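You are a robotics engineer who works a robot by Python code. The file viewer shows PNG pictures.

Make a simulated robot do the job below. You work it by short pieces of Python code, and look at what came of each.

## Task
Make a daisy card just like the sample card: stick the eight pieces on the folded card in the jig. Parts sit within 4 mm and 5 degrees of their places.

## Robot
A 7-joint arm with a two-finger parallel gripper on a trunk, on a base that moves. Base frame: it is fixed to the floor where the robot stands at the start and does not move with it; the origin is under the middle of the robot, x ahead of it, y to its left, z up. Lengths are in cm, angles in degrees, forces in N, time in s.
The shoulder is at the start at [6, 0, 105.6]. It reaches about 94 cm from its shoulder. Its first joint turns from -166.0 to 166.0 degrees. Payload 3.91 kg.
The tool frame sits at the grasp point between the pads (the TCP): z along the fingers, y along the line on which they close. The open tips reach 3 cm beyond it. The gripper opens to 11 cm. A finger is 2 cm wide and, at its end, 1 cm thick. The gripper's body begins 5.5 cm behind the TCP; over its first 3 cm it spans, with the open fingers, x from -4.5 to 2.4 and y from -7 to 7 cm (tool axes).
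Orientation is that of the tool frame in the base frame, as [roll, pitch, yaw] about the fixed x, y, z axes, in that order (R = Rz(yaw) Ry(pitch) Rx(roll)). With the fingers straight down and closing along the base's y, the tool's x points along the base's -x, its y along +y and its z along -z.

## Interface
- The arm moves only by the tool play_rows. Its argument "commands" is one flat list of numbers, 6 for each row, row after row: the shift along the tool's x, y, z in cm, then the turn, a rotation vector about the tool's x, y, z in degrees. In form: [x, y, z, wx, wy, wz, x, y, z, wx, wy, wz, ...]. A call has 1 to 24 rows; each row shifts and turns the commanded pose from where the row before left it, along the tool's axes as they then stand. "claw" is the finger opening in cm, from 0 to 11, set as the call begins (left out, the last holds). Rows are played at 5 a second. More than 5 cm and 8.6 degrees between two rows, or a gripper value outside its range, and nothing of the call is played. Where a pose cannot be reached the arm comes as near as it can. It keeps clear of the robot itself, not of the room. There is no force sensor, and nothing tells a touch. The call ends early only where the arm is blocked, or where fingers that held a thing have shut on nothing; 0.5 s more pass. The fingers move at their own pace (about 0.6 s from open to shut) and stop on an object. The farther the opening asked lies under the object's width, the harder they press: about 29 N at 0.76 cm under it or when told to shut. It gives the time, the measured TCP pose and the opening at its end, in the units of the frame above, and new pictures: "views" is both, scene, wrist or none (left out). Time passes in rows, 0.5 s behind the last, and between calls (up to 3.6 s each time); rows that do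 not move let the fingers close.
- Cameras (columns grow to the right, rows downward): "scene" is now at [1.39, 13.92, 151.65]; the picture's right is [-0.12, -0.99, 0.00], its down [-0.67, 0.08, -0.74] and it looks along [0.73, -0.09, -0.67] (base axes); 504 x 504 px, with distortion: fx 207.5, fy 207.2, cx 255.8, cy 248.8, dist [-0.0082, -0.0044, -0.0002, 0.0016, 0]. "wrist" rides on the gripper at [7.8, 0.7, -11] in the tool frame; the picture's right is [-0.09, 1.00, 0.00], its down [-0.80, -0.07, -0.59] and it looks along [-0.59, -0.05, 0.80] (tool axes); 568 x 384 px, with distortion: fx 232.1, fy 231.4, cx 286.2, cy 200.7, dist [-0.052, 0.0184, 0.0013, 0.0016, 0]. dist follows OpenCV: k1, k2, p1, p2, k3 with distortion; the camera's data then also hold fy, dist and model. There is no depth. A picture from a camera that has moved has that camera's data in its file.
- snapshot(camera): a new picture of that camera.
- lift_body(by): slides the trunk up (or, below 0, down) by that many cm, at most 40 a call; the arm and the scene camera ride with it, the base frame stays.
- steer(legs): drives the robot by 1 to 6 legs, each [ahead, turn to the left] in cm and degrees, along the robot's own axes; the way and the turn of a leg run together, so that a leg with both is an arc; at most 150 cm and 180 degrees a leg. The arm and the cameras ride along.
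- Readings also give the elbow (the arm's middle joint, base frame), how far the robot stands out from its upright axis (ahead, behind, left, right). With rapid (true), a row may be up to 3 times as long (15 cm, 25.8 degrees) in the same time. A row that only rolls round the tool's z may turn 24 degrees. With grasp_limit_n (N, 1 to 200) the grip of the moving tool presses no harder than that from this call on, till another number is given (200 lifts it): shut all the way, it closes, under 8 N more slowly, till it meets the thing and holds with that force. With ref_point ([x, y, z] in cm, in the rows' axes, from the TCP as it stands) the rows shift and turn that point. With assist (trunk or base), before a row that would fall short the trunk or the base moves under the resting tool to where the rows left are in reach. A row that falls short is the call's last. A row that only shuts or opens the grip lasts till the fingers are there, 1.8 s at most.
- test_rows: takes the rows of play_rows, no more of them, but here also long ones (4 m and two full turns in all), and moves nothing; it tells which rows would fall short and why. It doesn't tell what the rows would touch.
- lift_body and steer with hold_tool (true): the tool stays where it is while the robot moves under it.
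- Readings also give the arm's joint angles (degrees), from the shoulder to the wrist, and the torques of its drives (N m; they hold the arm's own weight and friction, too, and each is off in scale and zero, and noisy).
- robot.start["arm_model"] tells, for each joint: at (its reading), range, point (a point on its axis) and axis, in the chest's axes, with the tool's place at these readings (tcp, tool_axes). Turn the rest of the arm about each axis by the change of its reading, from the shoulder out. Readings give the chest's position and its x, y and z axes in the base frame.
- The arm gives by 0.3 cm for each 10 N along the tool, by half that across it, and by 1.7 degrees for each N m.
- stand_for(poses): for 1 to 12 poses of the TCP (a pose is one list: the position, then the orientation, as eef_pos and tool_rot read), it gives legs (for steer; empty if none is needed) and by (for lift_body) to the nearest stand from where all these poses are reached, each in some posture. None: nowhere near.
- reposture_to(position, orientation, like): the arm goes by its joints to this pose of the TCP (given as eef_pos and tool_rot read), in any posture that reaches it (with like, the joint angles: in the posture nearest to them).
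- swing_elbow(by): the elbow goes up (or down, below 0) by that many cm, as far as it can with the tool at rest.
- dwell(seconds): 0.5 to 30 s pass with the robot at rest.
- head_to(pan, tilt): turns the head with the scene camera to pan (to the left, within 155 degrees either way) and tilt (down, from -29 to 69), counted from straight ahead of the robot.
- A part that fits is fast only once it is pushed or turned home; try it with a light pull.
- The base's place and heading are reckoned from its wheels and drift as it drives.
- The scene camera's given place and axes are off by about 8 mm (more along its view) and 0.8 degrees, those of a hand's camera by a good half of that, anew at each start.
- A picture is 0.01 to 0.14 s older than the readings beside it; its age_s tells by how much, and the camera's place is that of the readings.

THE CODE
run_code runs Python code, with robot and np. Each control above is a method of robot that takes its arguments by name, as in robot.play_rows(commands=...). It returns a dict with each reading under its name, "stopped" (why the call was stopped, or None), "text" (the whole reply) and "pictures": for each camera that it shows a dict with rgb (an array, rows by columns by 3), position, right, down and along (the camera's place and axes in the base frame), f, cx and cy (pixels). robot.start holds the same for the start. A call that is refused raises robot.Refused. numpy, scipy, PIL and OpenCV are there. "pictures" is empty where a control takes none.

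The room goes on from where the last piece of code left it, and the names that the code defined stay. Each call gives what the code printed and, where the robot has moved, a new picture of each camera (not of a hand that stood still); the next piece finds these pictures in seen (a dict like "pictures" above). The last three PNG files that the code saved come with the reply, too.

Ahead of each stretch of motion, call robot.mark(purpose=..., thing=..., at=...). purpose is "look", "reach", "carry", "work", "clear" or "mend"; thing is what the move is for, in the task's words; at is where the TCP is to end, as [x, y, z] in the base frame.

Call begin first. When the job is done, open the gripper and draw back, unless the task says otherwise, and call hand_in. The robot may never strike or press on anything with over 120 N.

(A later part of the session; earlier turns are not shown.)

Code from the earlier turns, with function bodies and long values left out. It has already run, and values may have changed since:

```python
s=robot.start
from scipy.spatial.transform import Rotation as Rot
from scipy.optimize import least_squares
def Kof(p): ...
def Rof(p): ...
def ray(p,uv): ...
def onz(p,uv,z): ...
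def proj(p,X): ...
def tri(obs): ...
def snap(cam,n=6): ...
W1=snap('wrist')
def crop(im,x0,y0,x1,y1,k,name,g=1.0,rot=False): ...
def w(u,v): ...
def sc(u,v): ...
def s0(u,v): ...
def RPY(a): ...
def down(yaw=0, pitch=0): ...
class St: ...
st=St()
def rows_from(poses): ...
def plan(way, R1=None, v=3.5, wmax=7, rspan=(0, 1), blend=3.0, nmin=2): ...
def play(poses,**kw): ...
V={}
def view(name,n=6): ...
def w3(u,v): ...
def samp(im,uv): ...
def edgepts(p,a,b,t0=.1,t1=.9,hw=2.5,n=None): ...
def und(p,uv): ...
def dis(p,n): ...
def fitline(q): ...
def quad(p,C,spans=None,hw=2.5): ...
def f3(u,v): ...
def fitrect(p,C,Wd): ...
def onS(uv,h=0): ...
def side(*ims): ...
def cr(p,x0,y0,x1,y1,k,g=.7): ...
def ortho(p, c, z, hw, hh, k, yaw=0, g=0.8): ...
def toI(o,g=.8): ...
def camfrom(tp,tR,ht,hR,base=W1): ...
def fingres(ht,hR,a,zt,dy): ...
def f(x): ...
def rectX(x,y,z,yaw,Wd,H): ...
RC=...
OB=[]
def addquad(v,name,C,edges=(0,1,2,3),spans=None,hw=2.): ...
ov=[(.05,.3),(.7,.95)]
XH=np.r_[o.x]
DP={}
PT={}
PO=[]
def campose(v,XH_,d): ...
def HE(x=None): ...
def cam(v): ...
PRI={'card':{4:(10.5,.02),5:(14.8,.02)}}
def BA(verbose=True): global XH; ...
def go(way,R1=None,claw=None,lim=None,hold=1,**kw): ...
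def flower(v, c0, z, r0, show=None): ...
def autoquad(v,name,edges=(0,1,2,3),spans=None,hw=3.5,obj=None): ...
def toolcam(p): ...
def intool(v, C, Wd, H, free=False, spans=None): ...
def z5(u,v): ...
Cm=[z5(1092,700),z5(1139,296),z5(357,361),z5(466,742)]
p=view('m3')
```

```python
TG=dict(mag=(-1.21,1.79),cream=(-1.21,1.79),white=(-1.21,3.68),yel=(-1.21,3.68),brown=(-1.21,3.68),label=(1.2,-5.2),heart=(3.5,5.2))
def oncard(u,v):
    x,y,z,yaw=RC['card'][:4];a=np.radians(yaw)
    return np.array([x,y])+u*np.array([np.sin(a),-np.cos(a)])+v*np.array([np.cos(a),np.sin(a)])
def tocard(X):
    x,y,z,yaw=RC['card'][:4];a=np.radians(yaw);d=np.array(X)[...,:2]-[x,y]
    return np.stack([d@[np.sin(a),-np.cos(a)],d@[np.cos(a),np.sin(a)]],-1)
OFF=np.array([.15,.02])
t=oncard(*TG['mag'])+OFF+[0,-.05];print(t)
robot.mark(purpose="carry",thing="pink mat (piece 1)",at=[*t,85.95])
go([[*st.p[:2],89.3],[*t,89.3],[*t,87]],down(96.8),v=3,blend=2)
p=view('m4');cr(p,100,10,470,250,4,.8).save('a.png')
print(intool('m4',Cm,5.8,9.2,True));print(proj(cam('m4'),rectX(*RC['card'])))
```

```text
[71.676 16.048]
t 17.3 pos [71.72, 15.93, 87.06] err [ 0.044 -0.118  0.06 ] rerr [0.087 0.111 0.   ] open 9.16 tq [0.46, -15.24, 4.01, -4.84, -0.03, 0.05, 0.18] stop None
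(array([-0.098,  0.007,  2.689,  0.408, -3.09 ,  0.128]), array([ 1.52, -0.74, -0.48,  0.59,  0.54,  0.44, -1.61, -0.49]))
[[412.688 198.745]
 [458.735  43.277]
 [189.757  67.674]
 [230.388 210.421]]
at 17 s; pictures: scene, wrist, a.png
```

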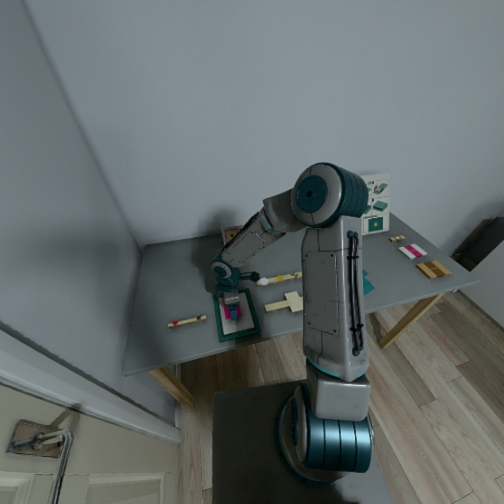

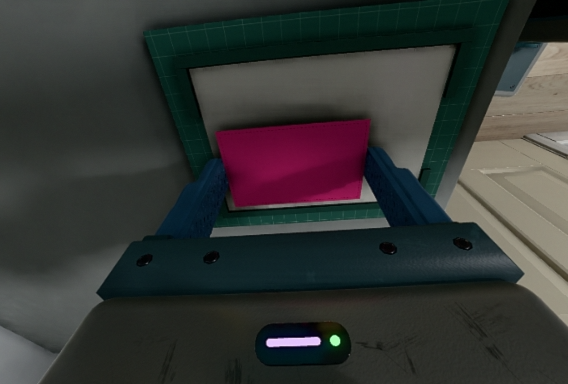

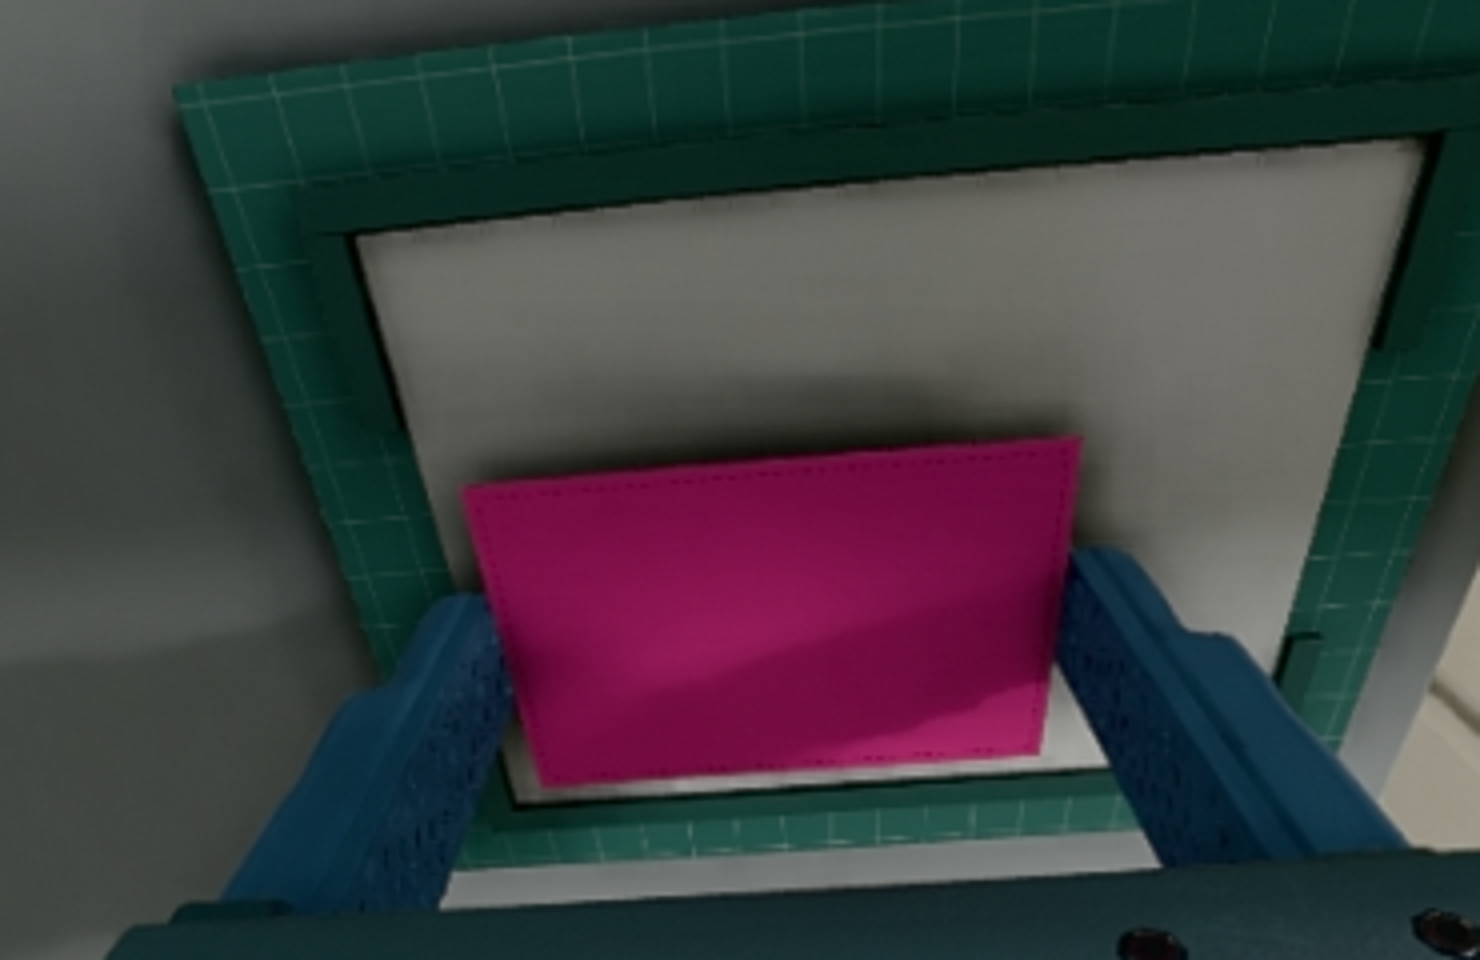

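```python
def z4(u,v):return np.array([100+u/4-.5,10+v/4-.5])
addquad('m4','card',[(411.5,199),z4(1427,136),z4(355,235),z4(517,803)],spans={0:[(.05,.0),(.2,.55)][1:],1:[(.05,.95)],2:[(.3,.6)],3:[(.05,.7)]},hw=1.5)
PRI['mag']={4:(5.8,.015),5:(9.2,.015)}
BA()
def intool(v,C,Wd,H,free=False,spans=None,hw=1.5):
    p=V[v];C=quad(p,C,spans,hw=hw);c=toolcam(p)
    L=np.array([[-Wd/2,H/2,0],[Wd/2,H/2,0],[Wd/2,-H/2,0],[-Wd/2,-H/2,0]])
    f=lambda x:np.r_[(proj(c,Rot.from_rotvec(x[3:],degrees=True).apply(L)+x[:3])-C).ravel(),x[3:5]*(1e-3 if free else 100)]
    o=least_squares(f,[0,0,3,0,0,0]);return o.x,o.fun[:8].round(2)
x,e=intool('m4',Cm,5.8,9.2,True);print(x,e)
def tcp(v): return campose(v,XH,DP.get(v,np.zeros(6)))
tp,tR=tcp('m4');X=tp+tR.apply(x[:3]);print(X,tocard(X),tR.as_euler('xyz',degrees=True))
toI(ortho(cam('m4'),RC['card'][:2],RC['card'][2],8,10,55,RC['card'][3]),.55).save('a.png')
```

```text
HE [-0.379 -0.552  0.346 -0.461  0.098 -0.339  0.961  2.996  0.044] [0.042 0.032 0.075 0.084 0.111 0.07  0.008 0.04  0.027] rms 0.07939919660113974
m1 [ 0.069  0.008 -0.034 -0.002  0.007 -0.023] tcp [70.116  0.137 91.912] -cmd [-0.084  0.037 -0.088]
m2 [ 0.016 -0.029  0.086 -0.005 -0.001  0.05 ] tcp [69.989  0.047 86.115] -cmd [-0.211 -0.053 -0.145]
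m4 [-0.052 -0.031  0.009  0.017  0.004 -0.006] tcp [71.63  15.792 86.991] -cmd [-0.046 -0.257 -0.009]
w1 [-0.009  0.043 -0.038  0.011  0.014  0.005] tcp [ 64.052 -10.166 109.416] -cmd [-0.068  0.014 -0.034]
w2 [-0.019  0.009 -0.011  0.003 -0.005 -0.037] tcp [ 73.994   4.982 102.009] -cmd [-0.006 -0.018  0.009]
card [69.943 14.673 82.873  6.776 10.497 14.809] [0.04  0.043 0.088 0.136 0.015 0.017]
cream [71.099 -7.799 83.394  6.818  5.026  8.209] [0.042 0.041 0.087 0.135 0.019 0.02 ]
label [ 71.912 -14.703  83.421   6.677   1.801   5.756] [ 3.388 10.649 16.233  0.569  1.018  3.251]
mag [70.154  0.126 83.397  6.735  5.802  9.203] [0.035 0.039 0.085 0.131 0.01  0.012]
white [81.937  2.028 83.424] [0.061 0.055 0.116]
yel [82.742 -4.896 83.455] [0.065 0.05  0.108]
[-0.049 -0.005  2.798 -0.044  0.472  0.087] [ 0.11 -0.08 -0.05  0.09 -0.   -0.04 -0.05  0.01]
[71.622 15.847 84.193] [-0.967  1.806] [179.877   0.127 -83.165]
at 17 s; pictures: a.png
```

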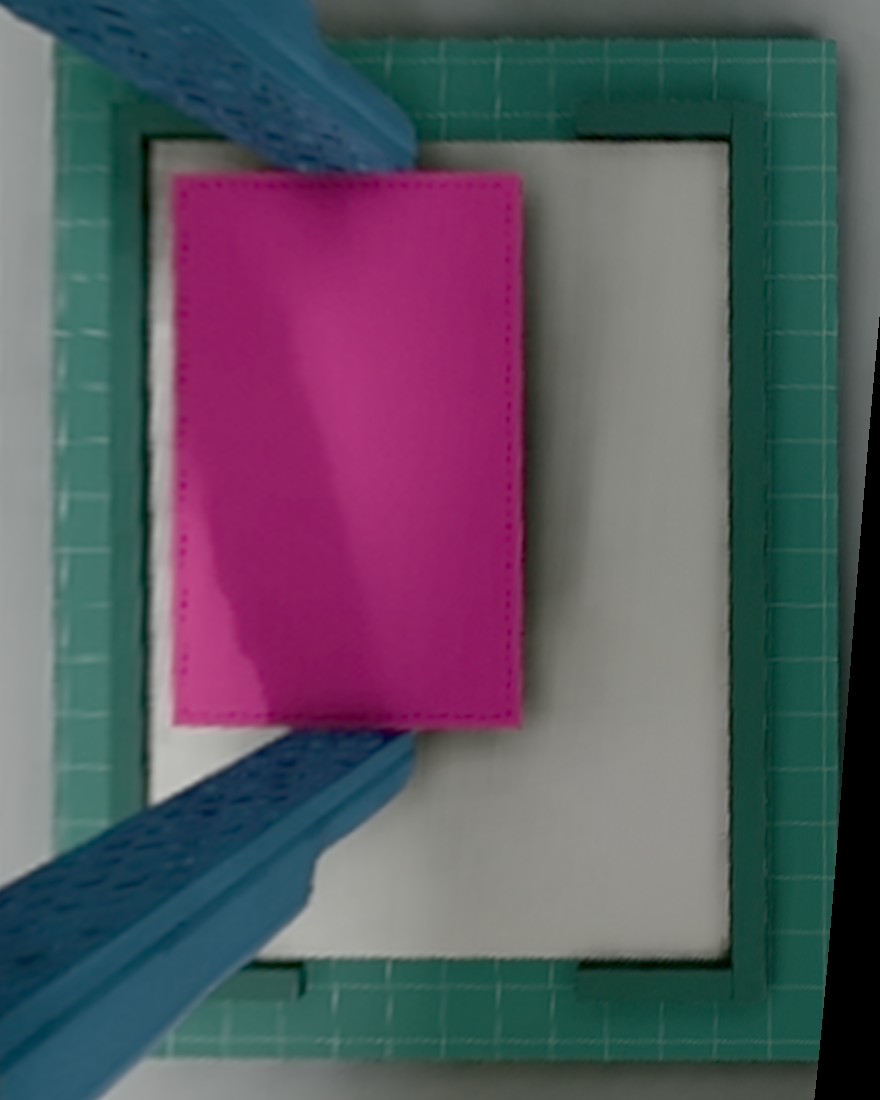

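```python
go([st.p+[-.03,.16,-1.1]],v=.5)
def cardview(v,spans=None,hw=3.):
    sp=spans or {0:[(.2,.55)],1:[(.05,.95)],2:[(.3,.45)],3:[(.1,.6)]}
    autoquad(v,'card',tuple(sp),sp,hw=hw)
def locate(v):
    # fit only this view's pose to known things
    obs=[o for o in OB if o[0]==v];N=[np.c_[und(W1,o[3]),np.ones(2)] for o in obs];ht,hR=HE()
    def f(d):
        c=camfrom(*campose(v,XH,d),ht,hR);Rm=np.array([c['right'],c['down'],c['along']]);e=[]
        for (_,k,i,q),n in zip(obs,N):
            X=rectX(*RC[k]);l=Rm@np.cross(X[i]-c['position'],X[(i+1)%4]-c['position']);e.append(n@l/np.linalg.norm(l[:2])*232)
        e+=[proj(c,PT[k])[0]-uv for vv,k,uv in PO if vv==v]
        return np.r_[np.concatenate(e)/.25,d/[.08,.08,.08,.07,.07,.07]]
    o=least_squares(f,np.zeros(6),loss='soft_l1',f_scale=2);DP[v]=o.x;tp,tR=tcp(v)
    print(v,'tcp',tp,'-cmd',tp-V[v]['cp'],'card uv',tocard(tp),'tip above card',round(tp[2]-3-RC['card'][2],3),'res px',(o.fun[:-6]*.25).round(1))
    return tp,tR
p=view('m5');cardview('m5');tp,tR=locate('m5')
x,e=intool('m5',Cm,5.8,9.2,True);X=tp+tR.apply(x[:3]);print(x,e,X,tocard(X))
cr(p,100,10,470,250,4,.7).save('a.png')
```

```text
t 18.6 pos [71.52, 16.1, 85.99] err [-0.126 -0.108  0.09 ] rerr [ 0.099  0.012 -0.   ] open 9.16 tq [-0.25, -15.05, 3.45, -4.75, 0.15, 0.09, 0.09] stop None
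m5 tcp [71.527 15.992 85.984] -cmd [-0.12  -0.217  0.084] card uv [-1.122  1.728] tip above card 0.111 res px [-0.   0.1 -0.  -0.  -0.1  0.2 -0.  -0.1]
[-0.062 -0.003  2.802  0.094  0.573  0.128] [ 0.03 -0.04 -0.03  0.07 -0.04 -0.07  0.05  0.05] [71.52  16.06  83.182] [-1.191  1.73 ]
at 19 s; pictures: scene, wrist, a.png
```

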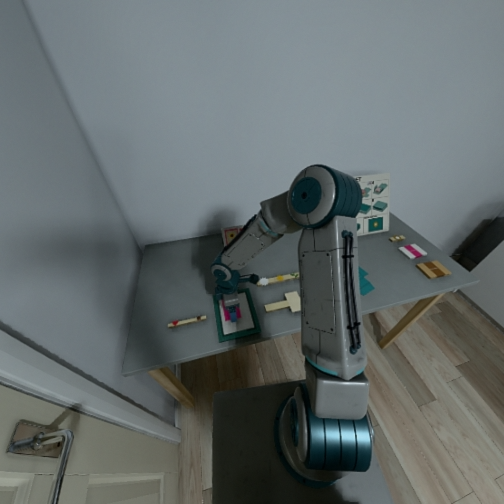

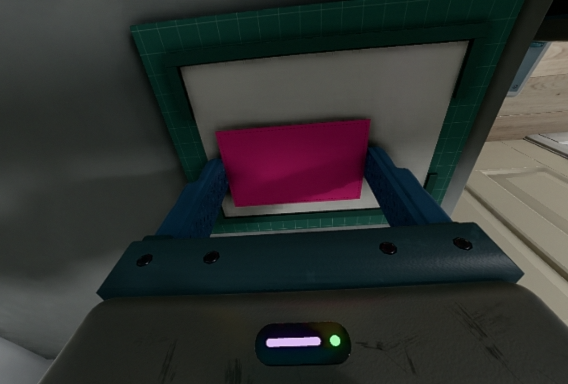

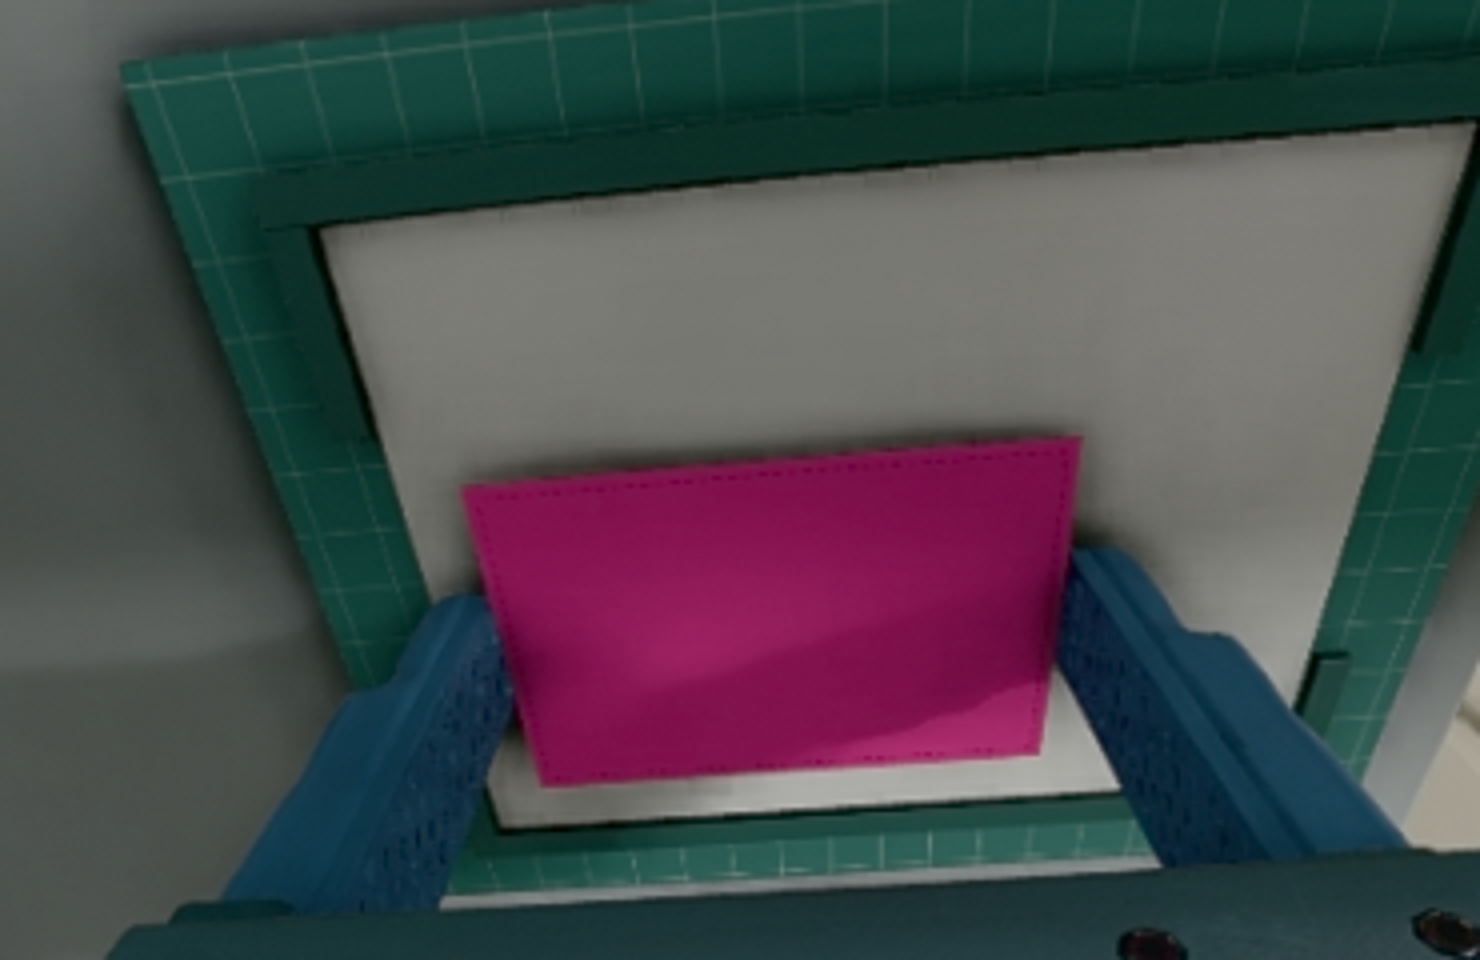

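```python
play([(st.p+[.04,0,-.14],st.R)])
def release(claw,up=1.2,wait=2):
    P=[(st.p.copy(),st.R)]*wait+plan([st.p+[0,0,up]],v=.8);return play(P+[P[-1]],claw=claw)
p=view('m6');cardview('m6');tp,tR=locate('m6')
x,e=intool('m6',Cm,5.8,9.2,True);X=tp+tR.apply(x[:3]);print(x,e,X,tocard(X))
robot.mark(purpose="clear",thing="pink mat (piece 1)",at=list(st.p+[0,0,1.2]))
release(9.9)
p=view('m7');cardview('m7');tp,tR=locate('m7')
RC['magP']=[*oncard(*TG['mag']),83.03,6.8,5.8,9.2]
x,e=intool('m7',proj(cam('m7'),rectX(*RC['magP'])),5.8,9.2,True,hw=2.5);X=tp+tR.apply(x[:3]);print(x,e,X,tocard(X))
cr(p,100,10,470,250,4,.7).save('a.png')
```

```text
t 19.2 pos [71.52, 16.13, 85.98] err [-0.166 -0.078  0.22 ] rerr [-0.111  0.087 -0.   ] open 9.16 tq [0.42, -15.01, 3.09, -3.76, -0.08, -0.14, 0.12] stop None
m6 tcp [71.529 16.006 85.962] -cmd [-0.157 -0.202  0.202] card uv [-1.136  1.733] tip above card 0.089 res px [-0.   0.1 -0.1 -0.  -0.   0.1 -0.1 -0.2]
[-0.062 -0.003  2.803  0.071  0.551  0.11 ] [-0.01 -0.02 -0.01  0.04 -0.04 -0.06  0.07  0.04] [71.524 16.066 83.158] [-1.196  1.734]
t 20.6 pos [71.62, 16.19, 86.83] err [-0.066 -0.018 -0.13 ] rerr [-0.111  0.087 -0.   ] open 9.9 tq [0.42, -16.05, 4.21, -5.01, 0.03, 0.08, 0.12] stop None
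m7 tcp [71.693 16.147 86.819] -cmd [ 0.007 -0.062 -0.141] card uv [-1.256  1.912] tip above card 0.946 res px [ 0.   0.2 -0.1 -0.  -0.   0.2 -0.2 -0.1]
[0.047 0.149 3.723 0.09  0.183 0.05 ] [-0.02 -0.01 -0.    0.03 -0.04 -0.05  0.07  0.04] [71.549 16.078 83.096] [-1.206  1.761]
at 21 s; pictures: scene, wrist, a.png
```

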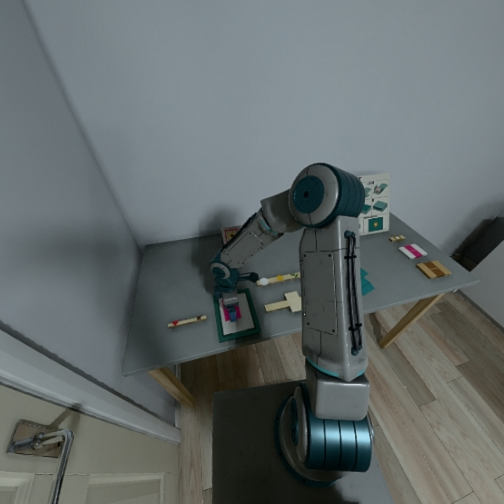

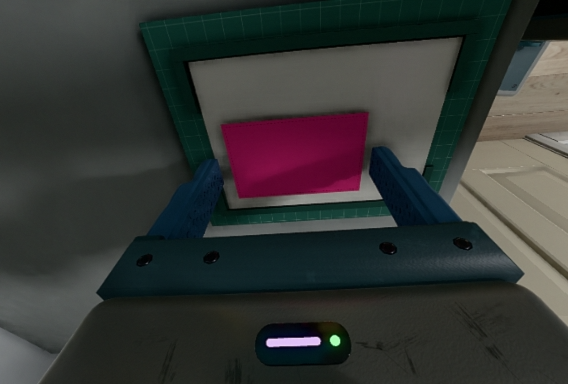

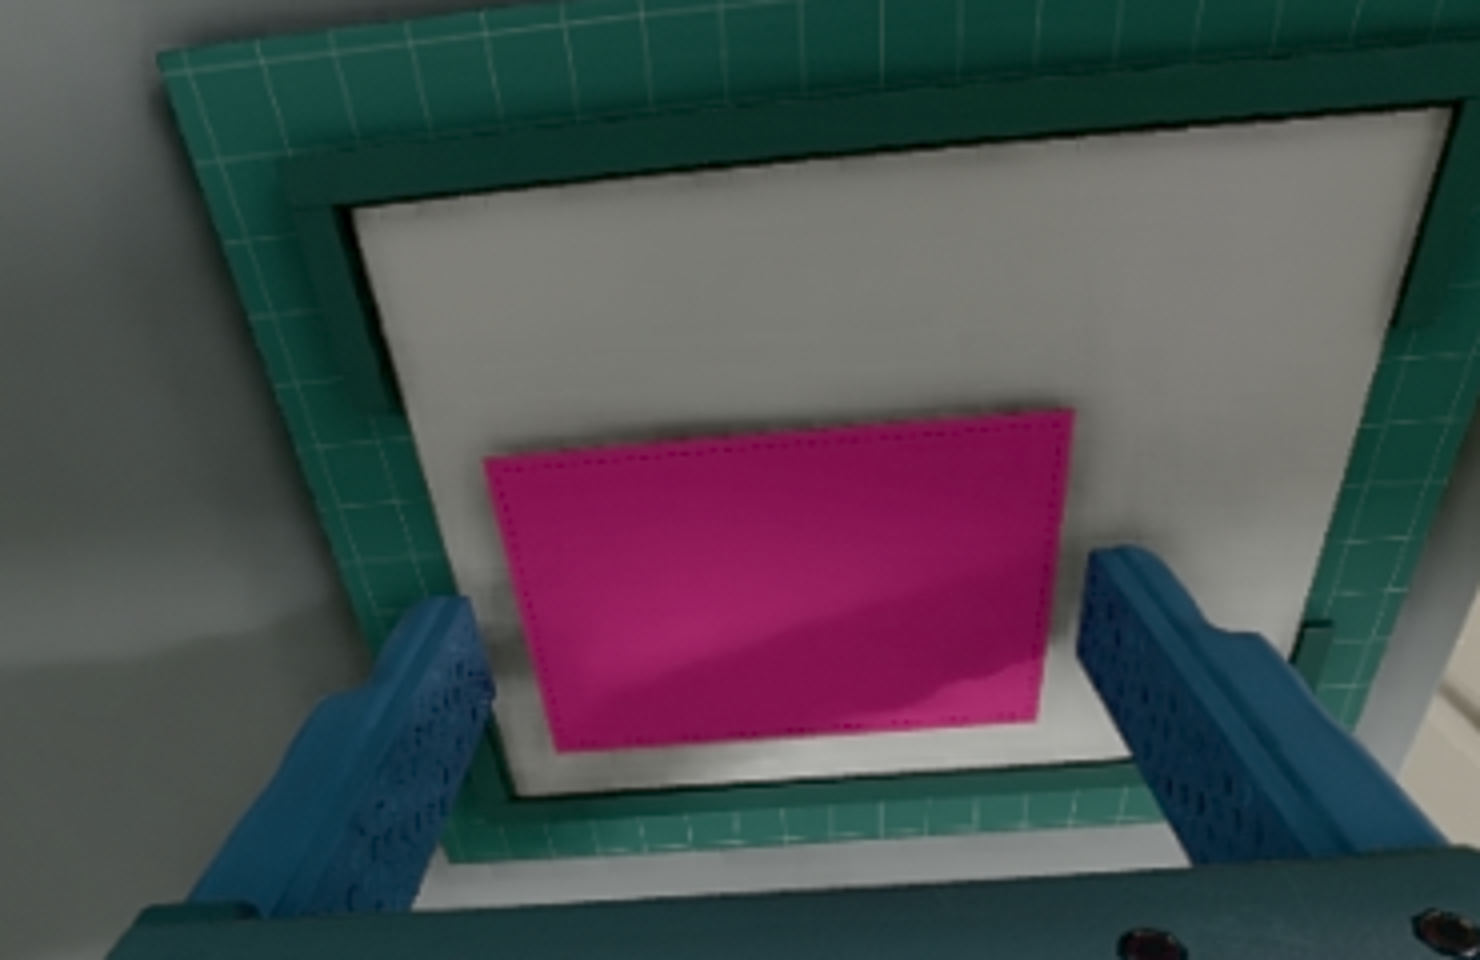

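```python
AM=s['arm_model']
def jac(q):
    R=Rot.identity();t=np.zeros(3);ax=[];pt=[]
    for a,p0,d in zip(AM['axis'],AM['point'],np.array(q)-AM['at']):
        a=np.array(a);p0=np.array(p0);ax.append(R.apply(a));pt.append(R.apply(p0)+t)
        Q_=Rot.from_rotvec(a*d,degrees=True);t=t+R.apply(p0-Q_.apply(p0));R=R*Q_
    tip=R.apply(np.array(AM['tcp'])+[0,0,-3])+t
    return np.array([np.cross(a,tip-p)/100 for a,p in zip(ax,pt)])
def force(r0,r1):
    return np.linalg.lstsq(jac(r1['joint angles']),np.array(r1['joint torques'])-r0['joint torques'],rcond=None)[0]
def press(xy,zc,over=.42,wait=3,hold=3,claw=0):
    r0=st.r;a=np.r_[xy,st.p[2]]
    P=[(st.p+(a-st.p)*(i+1)/wait,st.R) for i in range(wait)]
    P+=[(np.r_[xy,z],st.R) for z in ((st.p[2]+zc+.1)/2,zc+.1,zc-over*.45,zc-over)]
    play(P+[P[-1]]*hold,claw=claw,grasp_limit_n=30);print('force',force(r0,st.r))
robot.mark(purpose="work",thing="press the pink mat onto the card",at=[71.6,16.1,86.1])
press(st.p[:2]+[-.03,0],86.14,wait=5)
p=view('m8');cardview('m8',{0:[(.1,.9)],1:[(.05,.95)],2:[(.3,.9)]});tp,tR=locate('m8')
cr(p,100,10,470,250,4,.7).save('a.png')
```

```text
t 23.8 pos [71.54, 16.31, 86.08] err [-0.116  0.102  0.36 ] rerr [-0.099 -0.012 -0.   ] open 0.0 tq [0.92, -12.81, 2.2, -3.34, -0.08, 0.29, 0.14] stop None
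force [ 0.404 -1.251 -9.781]
m8 tcp [71.651 16.11  86.166] -cmd [-0.005 -0.098  0.446] card uv [-1.226  1.866] tip above card 0.293 res px [-0.1  0.1 -0.1  0.1 -0.  -0. ]
at 24 s; pictures: scene, wrist, a.png
```

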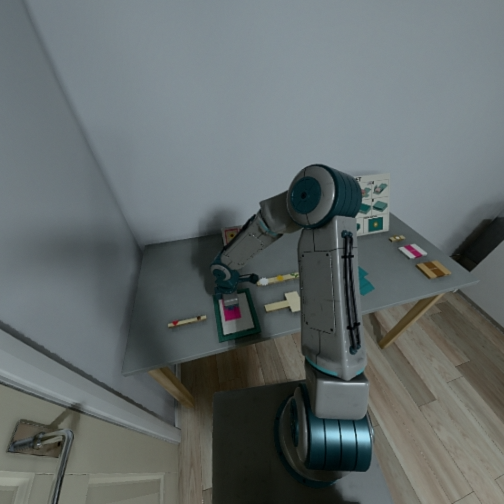

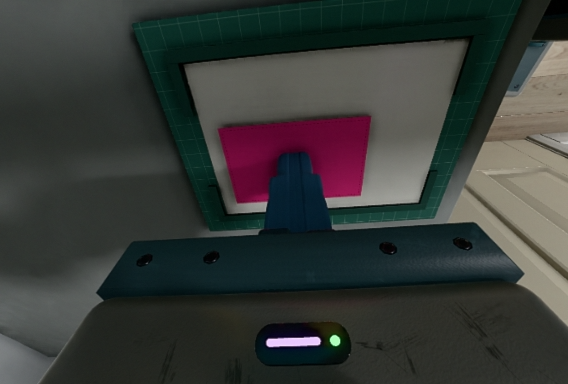

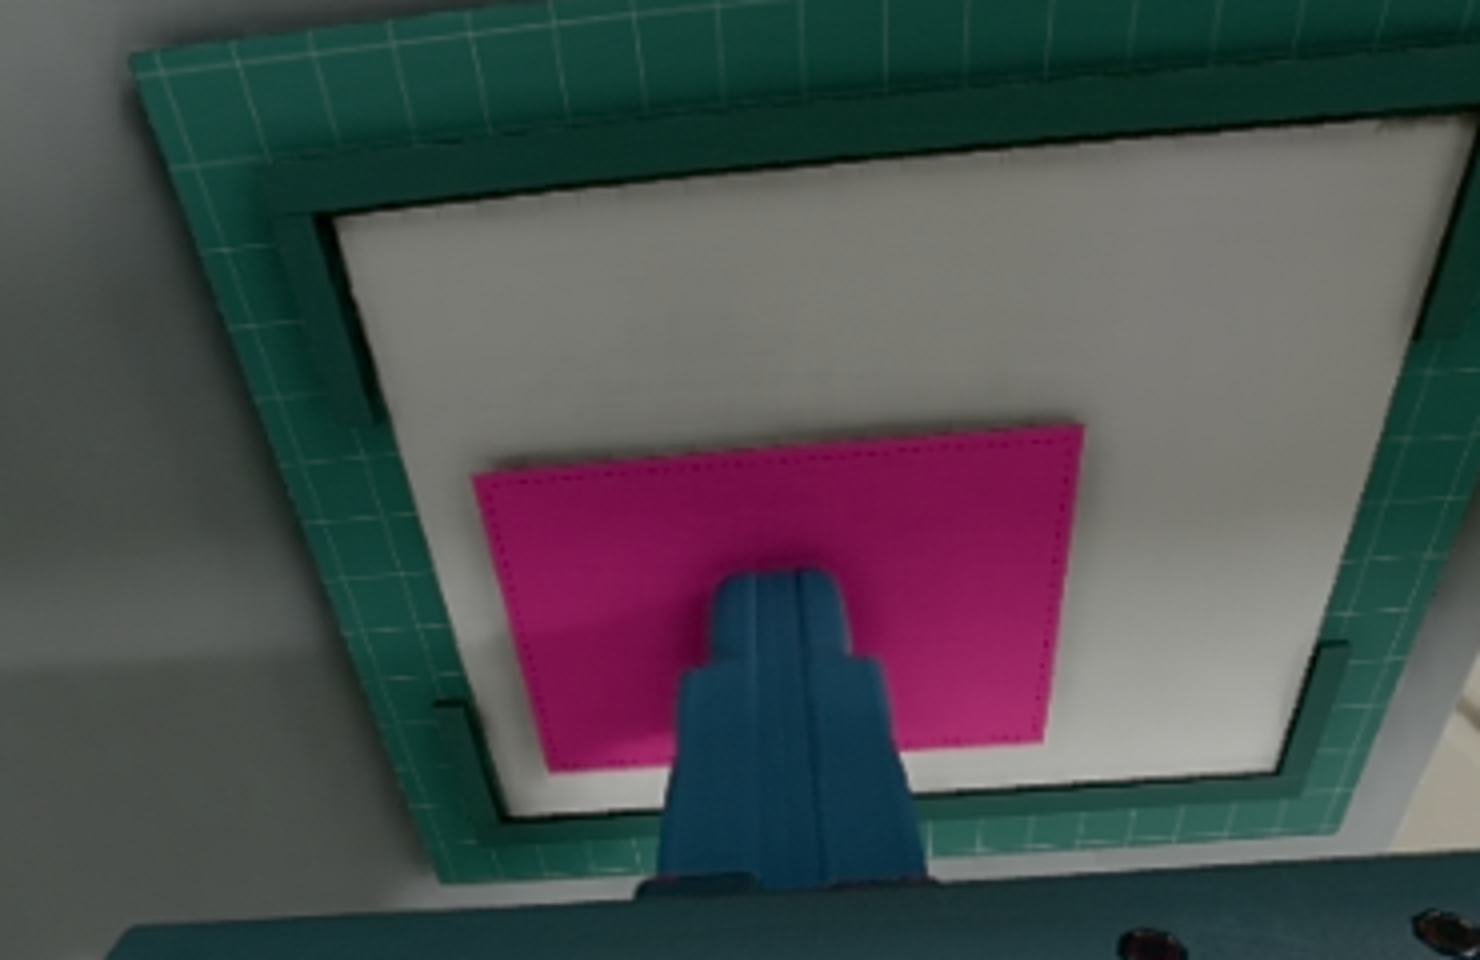

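```python
r0=V['m7']['rd']
play([(st.p+[0,0,-.2],st.R)]*3);print(force(r0,st.r))
c=np.array(RC['cream'][:2])+[.1,-.05]
robot.mark(purpose="reach",thing="cream panel (piece 2)",at=[*c,86.2])
P=plan([[*st.p[:2],89.3],[*c,89.3],[*c,87.4]],down(96.8),v=3,blend=2)
play(P[:2]);play(P[2:]+[P[-1]],claw=9.4)
p=view('k1');cr(p,0,0,568,250,3,.8).save('a.png')
```

```text
t 24.5 pos [71.54, 16.3, 86.07] err [-0.116  0.092  0.55 ] rerr [ 0.135 -0.286 -0.   ] open 0.0 tq [0.92, -11.01, 1.22, -2.85, -0.11, 0.28, 0.08] stop None
[  1.319  -1.196 -15.522]
t 25.3 pos [71.47, 16.15, 87.46] err [-0.186 -0.049 -0.137] rerr [ 0.  -0.  -0.1] open 0.0 tq [0.45, -15.65, 4.05, -5.27, 0.0, 0.12, 0.1] stop None
t 28.1 pos [71.0, -7.83, 87.26] err [-0.199  0.019 -0.14 ] rerr [ 0.012 -0.099 -0.   ] open 9.38 tq [0.64, -14.89, 3.56, -4.96, 0.03, -0.03, 0.16] stop None
at 28 s; pictures: scene, wrist, a.png
```

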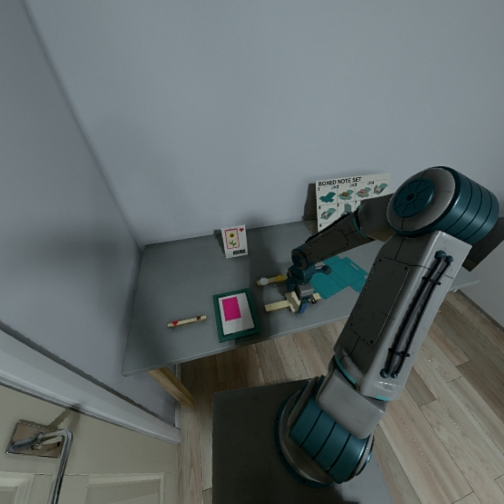

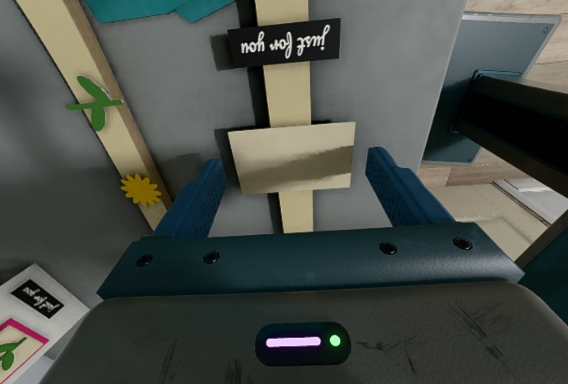

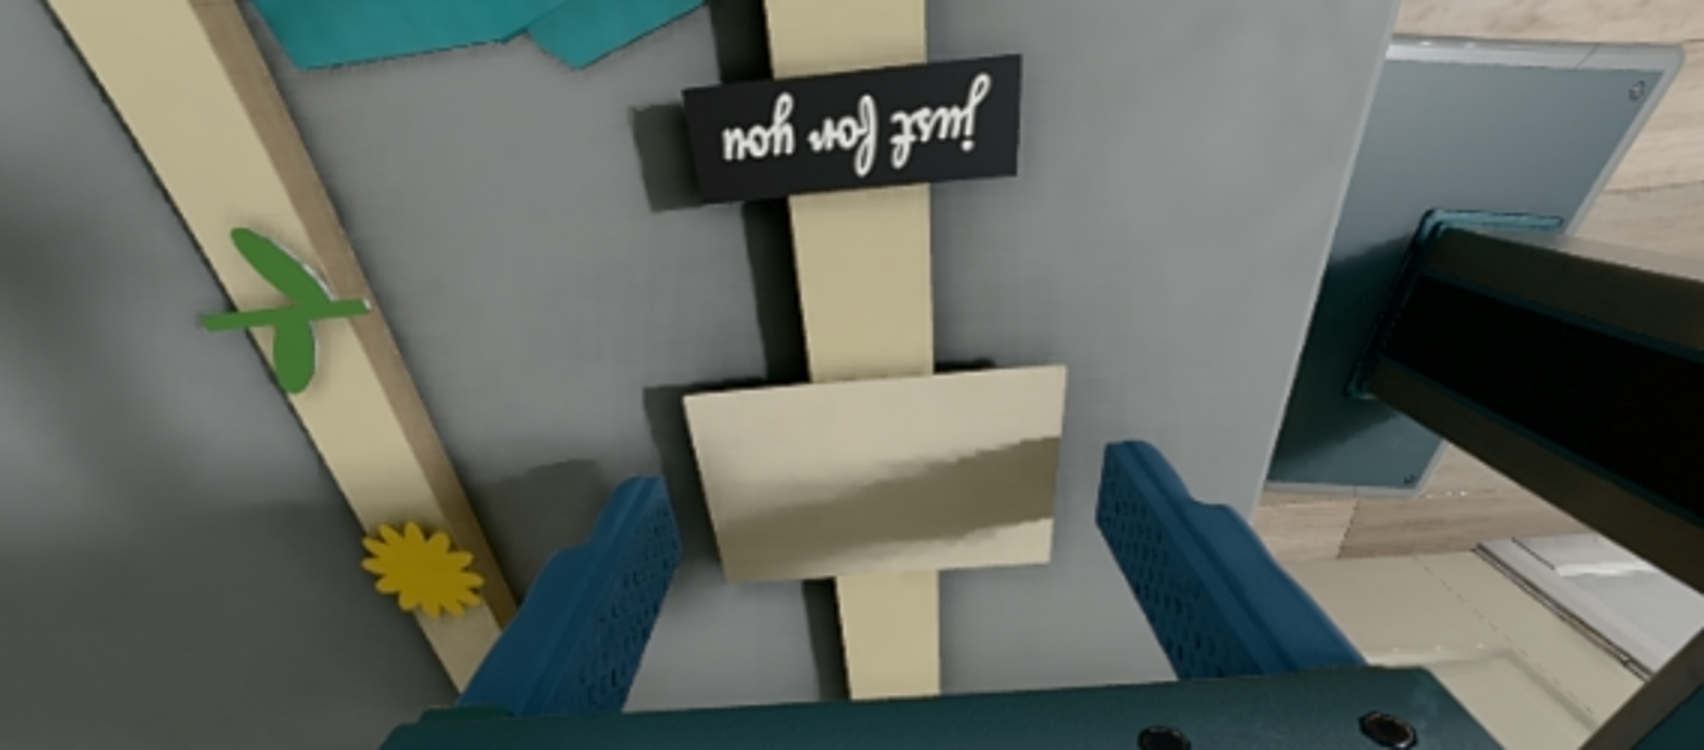

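```python
OB[:]=[o for o in OB if o[0] not in('m5','m6','m7','m8')]
Ck=[w3(1050,563),w3(1067,365),w3(683,395),w3(725,583)]
addquad('k1','cream',Ck,spans={1:ov,3:ov,0:[(.05,.2),(.72,.95)],2:[(.05,.55)]},hw=1.5)
Cl=[w3(1018,176),w3(1022,54),w3(682,89),w3(702,205)]
addquad('k1','label',Cl,spans={1:[(.05,.7)],3:[(.3,.95)]},hw=1.5)
PT['stemT']=[85,-11,83.4];PT['stemB']=[81.6,-11.5,83.4]
PO+=[('k1','stemT',w3(201,323)),('k1','stemB',w3(364,306)),('w2','stemT',np.array([160+18.1-.5,145+25.3-.5])),('w2','stemB',np.array([160+9.7-.5,145+3.9-.5]))]
BA()
print(intool('k1',Ck,5,8.2,True))
side(toI(ortho(cam('k1'),(PT['stemT']+PT['stemB'])/2,83.42,2.5,2.5,120,6.8)),toI(ortho(cam('w2'),(PT['stemT']+PT['stemB'])/2,83.42,2.5,2.5,120,6.8))).save('a.png')
```

```text
HE [-0.359 -0.555  0.335 -0.515  0.111 -0.336  0.962  2.996  0.051] [0.042 0.03  0.075 0.077 0.103 0.068 0.008 0.04  0.027] rms 0.08221282424956293
k1 [ 0.02   0.006 -0.017  0.02   0.024  0.004] tcp [71.038 -7.9   87.268] -cmd [-0.162 -0.051 -0.132]
m1 [ 0.067  0.006 -0.03  -0.005  0.002 -0.029] tcp [70.115  0.134 91.916] -cmd [-0.085  0.034 -0.084]
m2 [ 0.013 -0.026  0.091 -0.008 -0.005  0.045] tcp [69.987  0.049 86.12 ] -cmd [-0.213 -0.051 -0.14 ]
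m4 [-0.053 -0.03   0.018  0.014  0.005 -0.004] tcp [71.629 15.792 87.   ] -cmd [-0.047 -0.256 -0.   ]
w1 [-0.015  0.039 -0.048  0.014  0.025  0.003] tcp [ 64.046 -10.17  109.406] -cmd [-0.074  0.01  -0.044]
w2 [-0.029  0.006  0.001 -0.01  -0.013 -0.034] tcp [ 73.983   4.979 102.021] -cmd [-0.017 -0.021  0.021]
card [69.942 14.667 82.901  6.786 10.497 14.808] [0.039 0.043 0.087 0.131 0.015 0.017]
cream [71.097 -7.799 83.425  6.816  5.013  8.2  ] [0.035 0.038 0.083 0.12  0.015 0.018]
label [ 71.913 -14.709  83.442   6.797   1.791   5.767] [0.043 0.044 0.089 0.24  0.011 0.02 ]
mag [70.153  0.121 83.421  6.732  5.803  9.203] [0.03  0.037 0.083 0.127 0.01  0.012]
stemB [ 81.824 -11.508  83.342] [0.055 0.051 0.098]
stemT [ 85.244 -11.154  83.544] [0.064 0.055 0.099]
white [81.94   2.024 83.444] [0.058 0.053 0.115]
yel [82.743 -4.901 83.47 ] [0.06  0.047 0.105]
(array([-0.1  , -0.062,  3.856,  0.07 ,  0.178,  0.004]), array([ 0.03,  0.04,  0.  , -0.08,  0.09,  0.13, -0.15, -0.09]))
at 28 s; pictures: a.png
```

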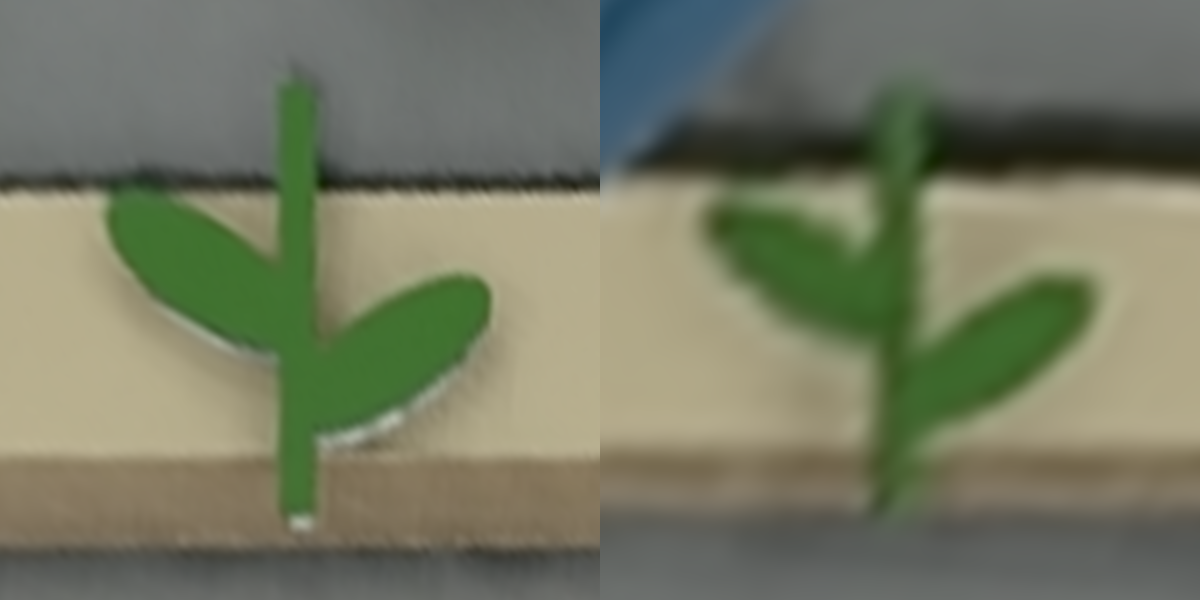

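```python
go([st.p+st.R.apply([-.08,-.07,1.0])],v=.6)
p=view('k2');x,e=intool('k2',proj(cam('k2'),rectX(*RC['cream'])),5,8.2,True,spans=[(.05,.95)]*4,hw=2.5);print(x,e)
cr(p,140,60,430,250,5,.8).save('a.png')
def shut(wd,d=(0,0,0),lim=4,hold=3):
    q=st.p+st.R.apply(d);return play([(q,st.R)]*hold,claw=max(wd-.8,0),grasp_limit_n=lim)
if abs(e).max()<.5 and abs(x[2]-2.86)<.15 and abs(x[:2]).max()<.25:
    shut(8.2,[0,x[1],x[2]-2.87])
    p=view('k3');Ck3=quad(p,proj(toolcam(p),np.array([[-2.5,4.1,0],[2.5,4.1,0],[2.5,-4.1,0],[-2.5,-4.1,0]])+[x[0],0,2.87]),hw=2);print(intool('k3',Ck3,5,8.2,True))
    cr(p,140,60,430,250,5,.8).save('a.png')
```

```text
t 28.9 pos [71.12, -7.8, 86.39] err [-0.14  -0.039 -0.01 ] rerr [ 0.012 -0.099 -0.   ] open 9.38 tq [-0.03, -15.16, 3.5, -4.63, -0.04, 0.03, 0.15] stop None
[-0.029  0.046  2.987 -0.262  0.08  -0.019] [ 0.04 -0.01 -0.01  0.    0.02  0.02 -0.05 -0.02]
t 30.0 pos [71.06, -7.76, 86.24] err [-0.154  0.006 -0.043] rerr [-0.087 -0.111  0.   ] open 8.15 tq [0.42, -14.49, 3.52, -5.1, 0.05, 0.16, 0.07] stop None
(array([-0.049,  0.002,  2.855, -0.199,  0.126, -0.093]), array([ 0.13,  0.  , -0.04, -0.05,  0.13,  0.14, -0.25, -0.12]))
at 30 s; pictures: scene, wrist, a.png
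```

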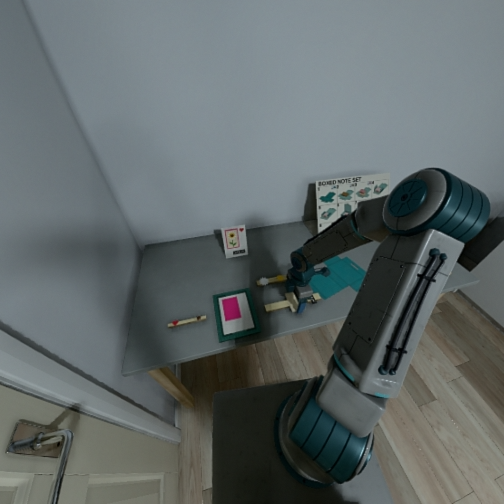

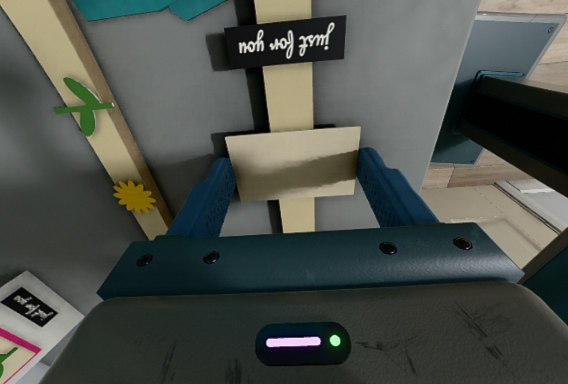

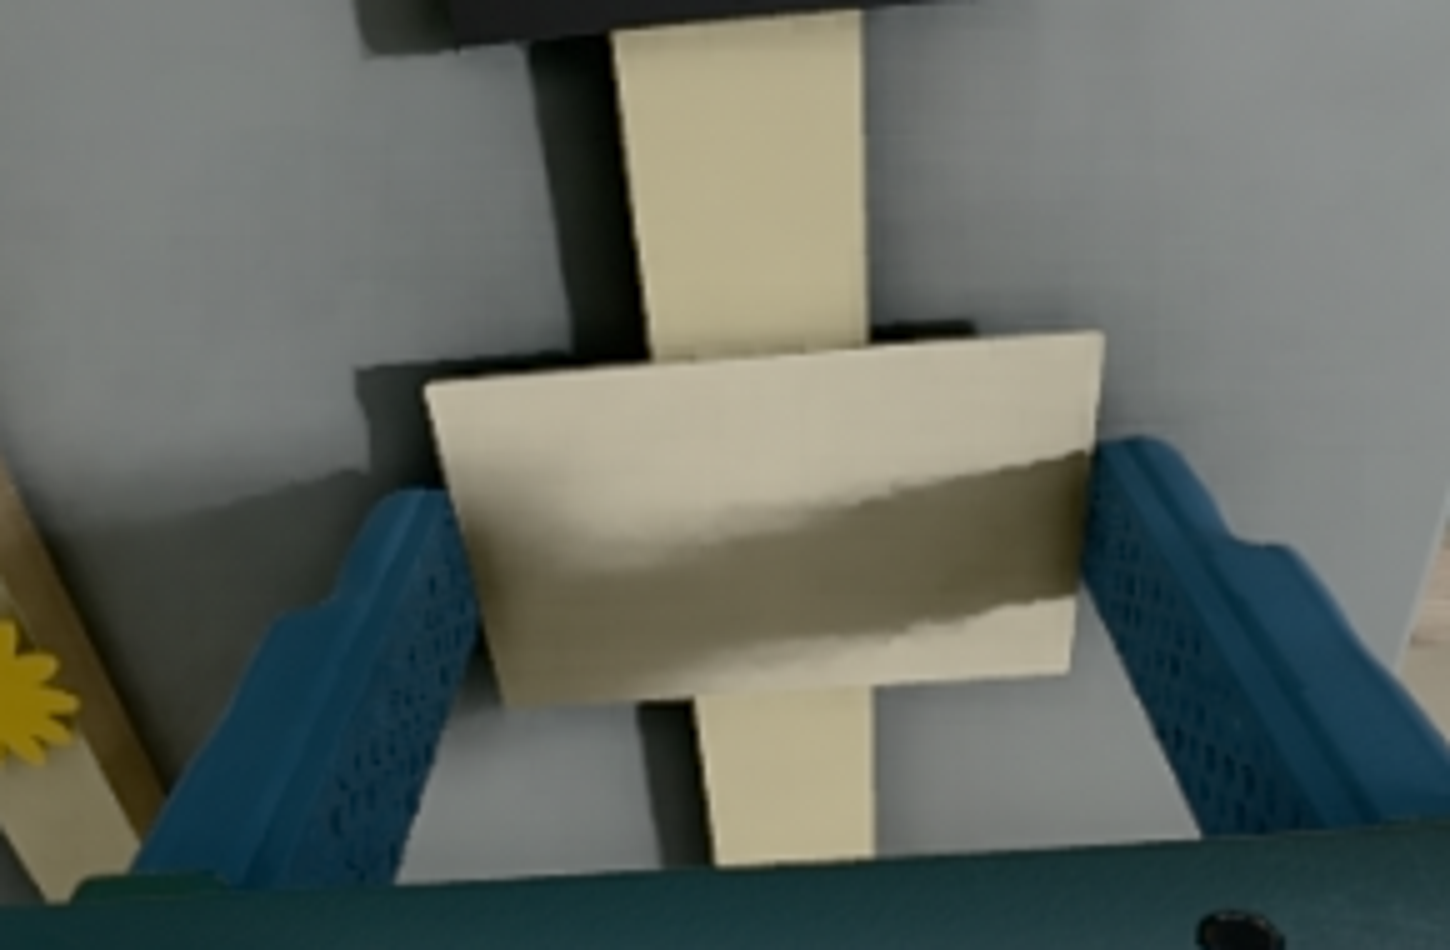

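```python
t=np.array([71.64,16.2])
robot.mark(purpose="carry",thing="cream panel (piece 2)",at=[*t,86.15])
go([[*st.p[:2],89.3],[*t,89.3],[*t,86.8]],down(96.8),v=3.3,blend=2)
p=view('k4');cardview('k4');tp,tR=locate('k4')
x,e=intool('k4',Ck3,5,8.2,True);X=tp+tR.apply(x[:3]);print(x,e,X,tocard(X))
cr(p,100,10,470,250,4,.7).save('a.png')
```

```text
t 33.3 pos [71.32, 16.29, 86.63] err [-0.32  0.09 -0.17] rerr [ 0.012 -0.099 -0.   ] open 8.14 tq [-0.11, -15.52, 3.94, -5.39, 0.12, 0.21, 0.09] stop None
k4 tcp [71.471 16.173 86.675] -cmd [-0.169 -0.027 -0.125] card uv [-1.314  1.696] tip above card 0.775 res px [-0.   0.1 -0.1  0.  -0.1  0.1 -0.1 -0.1]
[-0.048 -0.     2.864 -0.137 -0.022 -0.018] [ 0.19 -0.07 -0.07  0.05  0.1   0.07 -0.22 -0.07] [71.471 16.221 83.812] [-1.363  1.702]
at 33 s; pictures: scene, wrist, a.png
```

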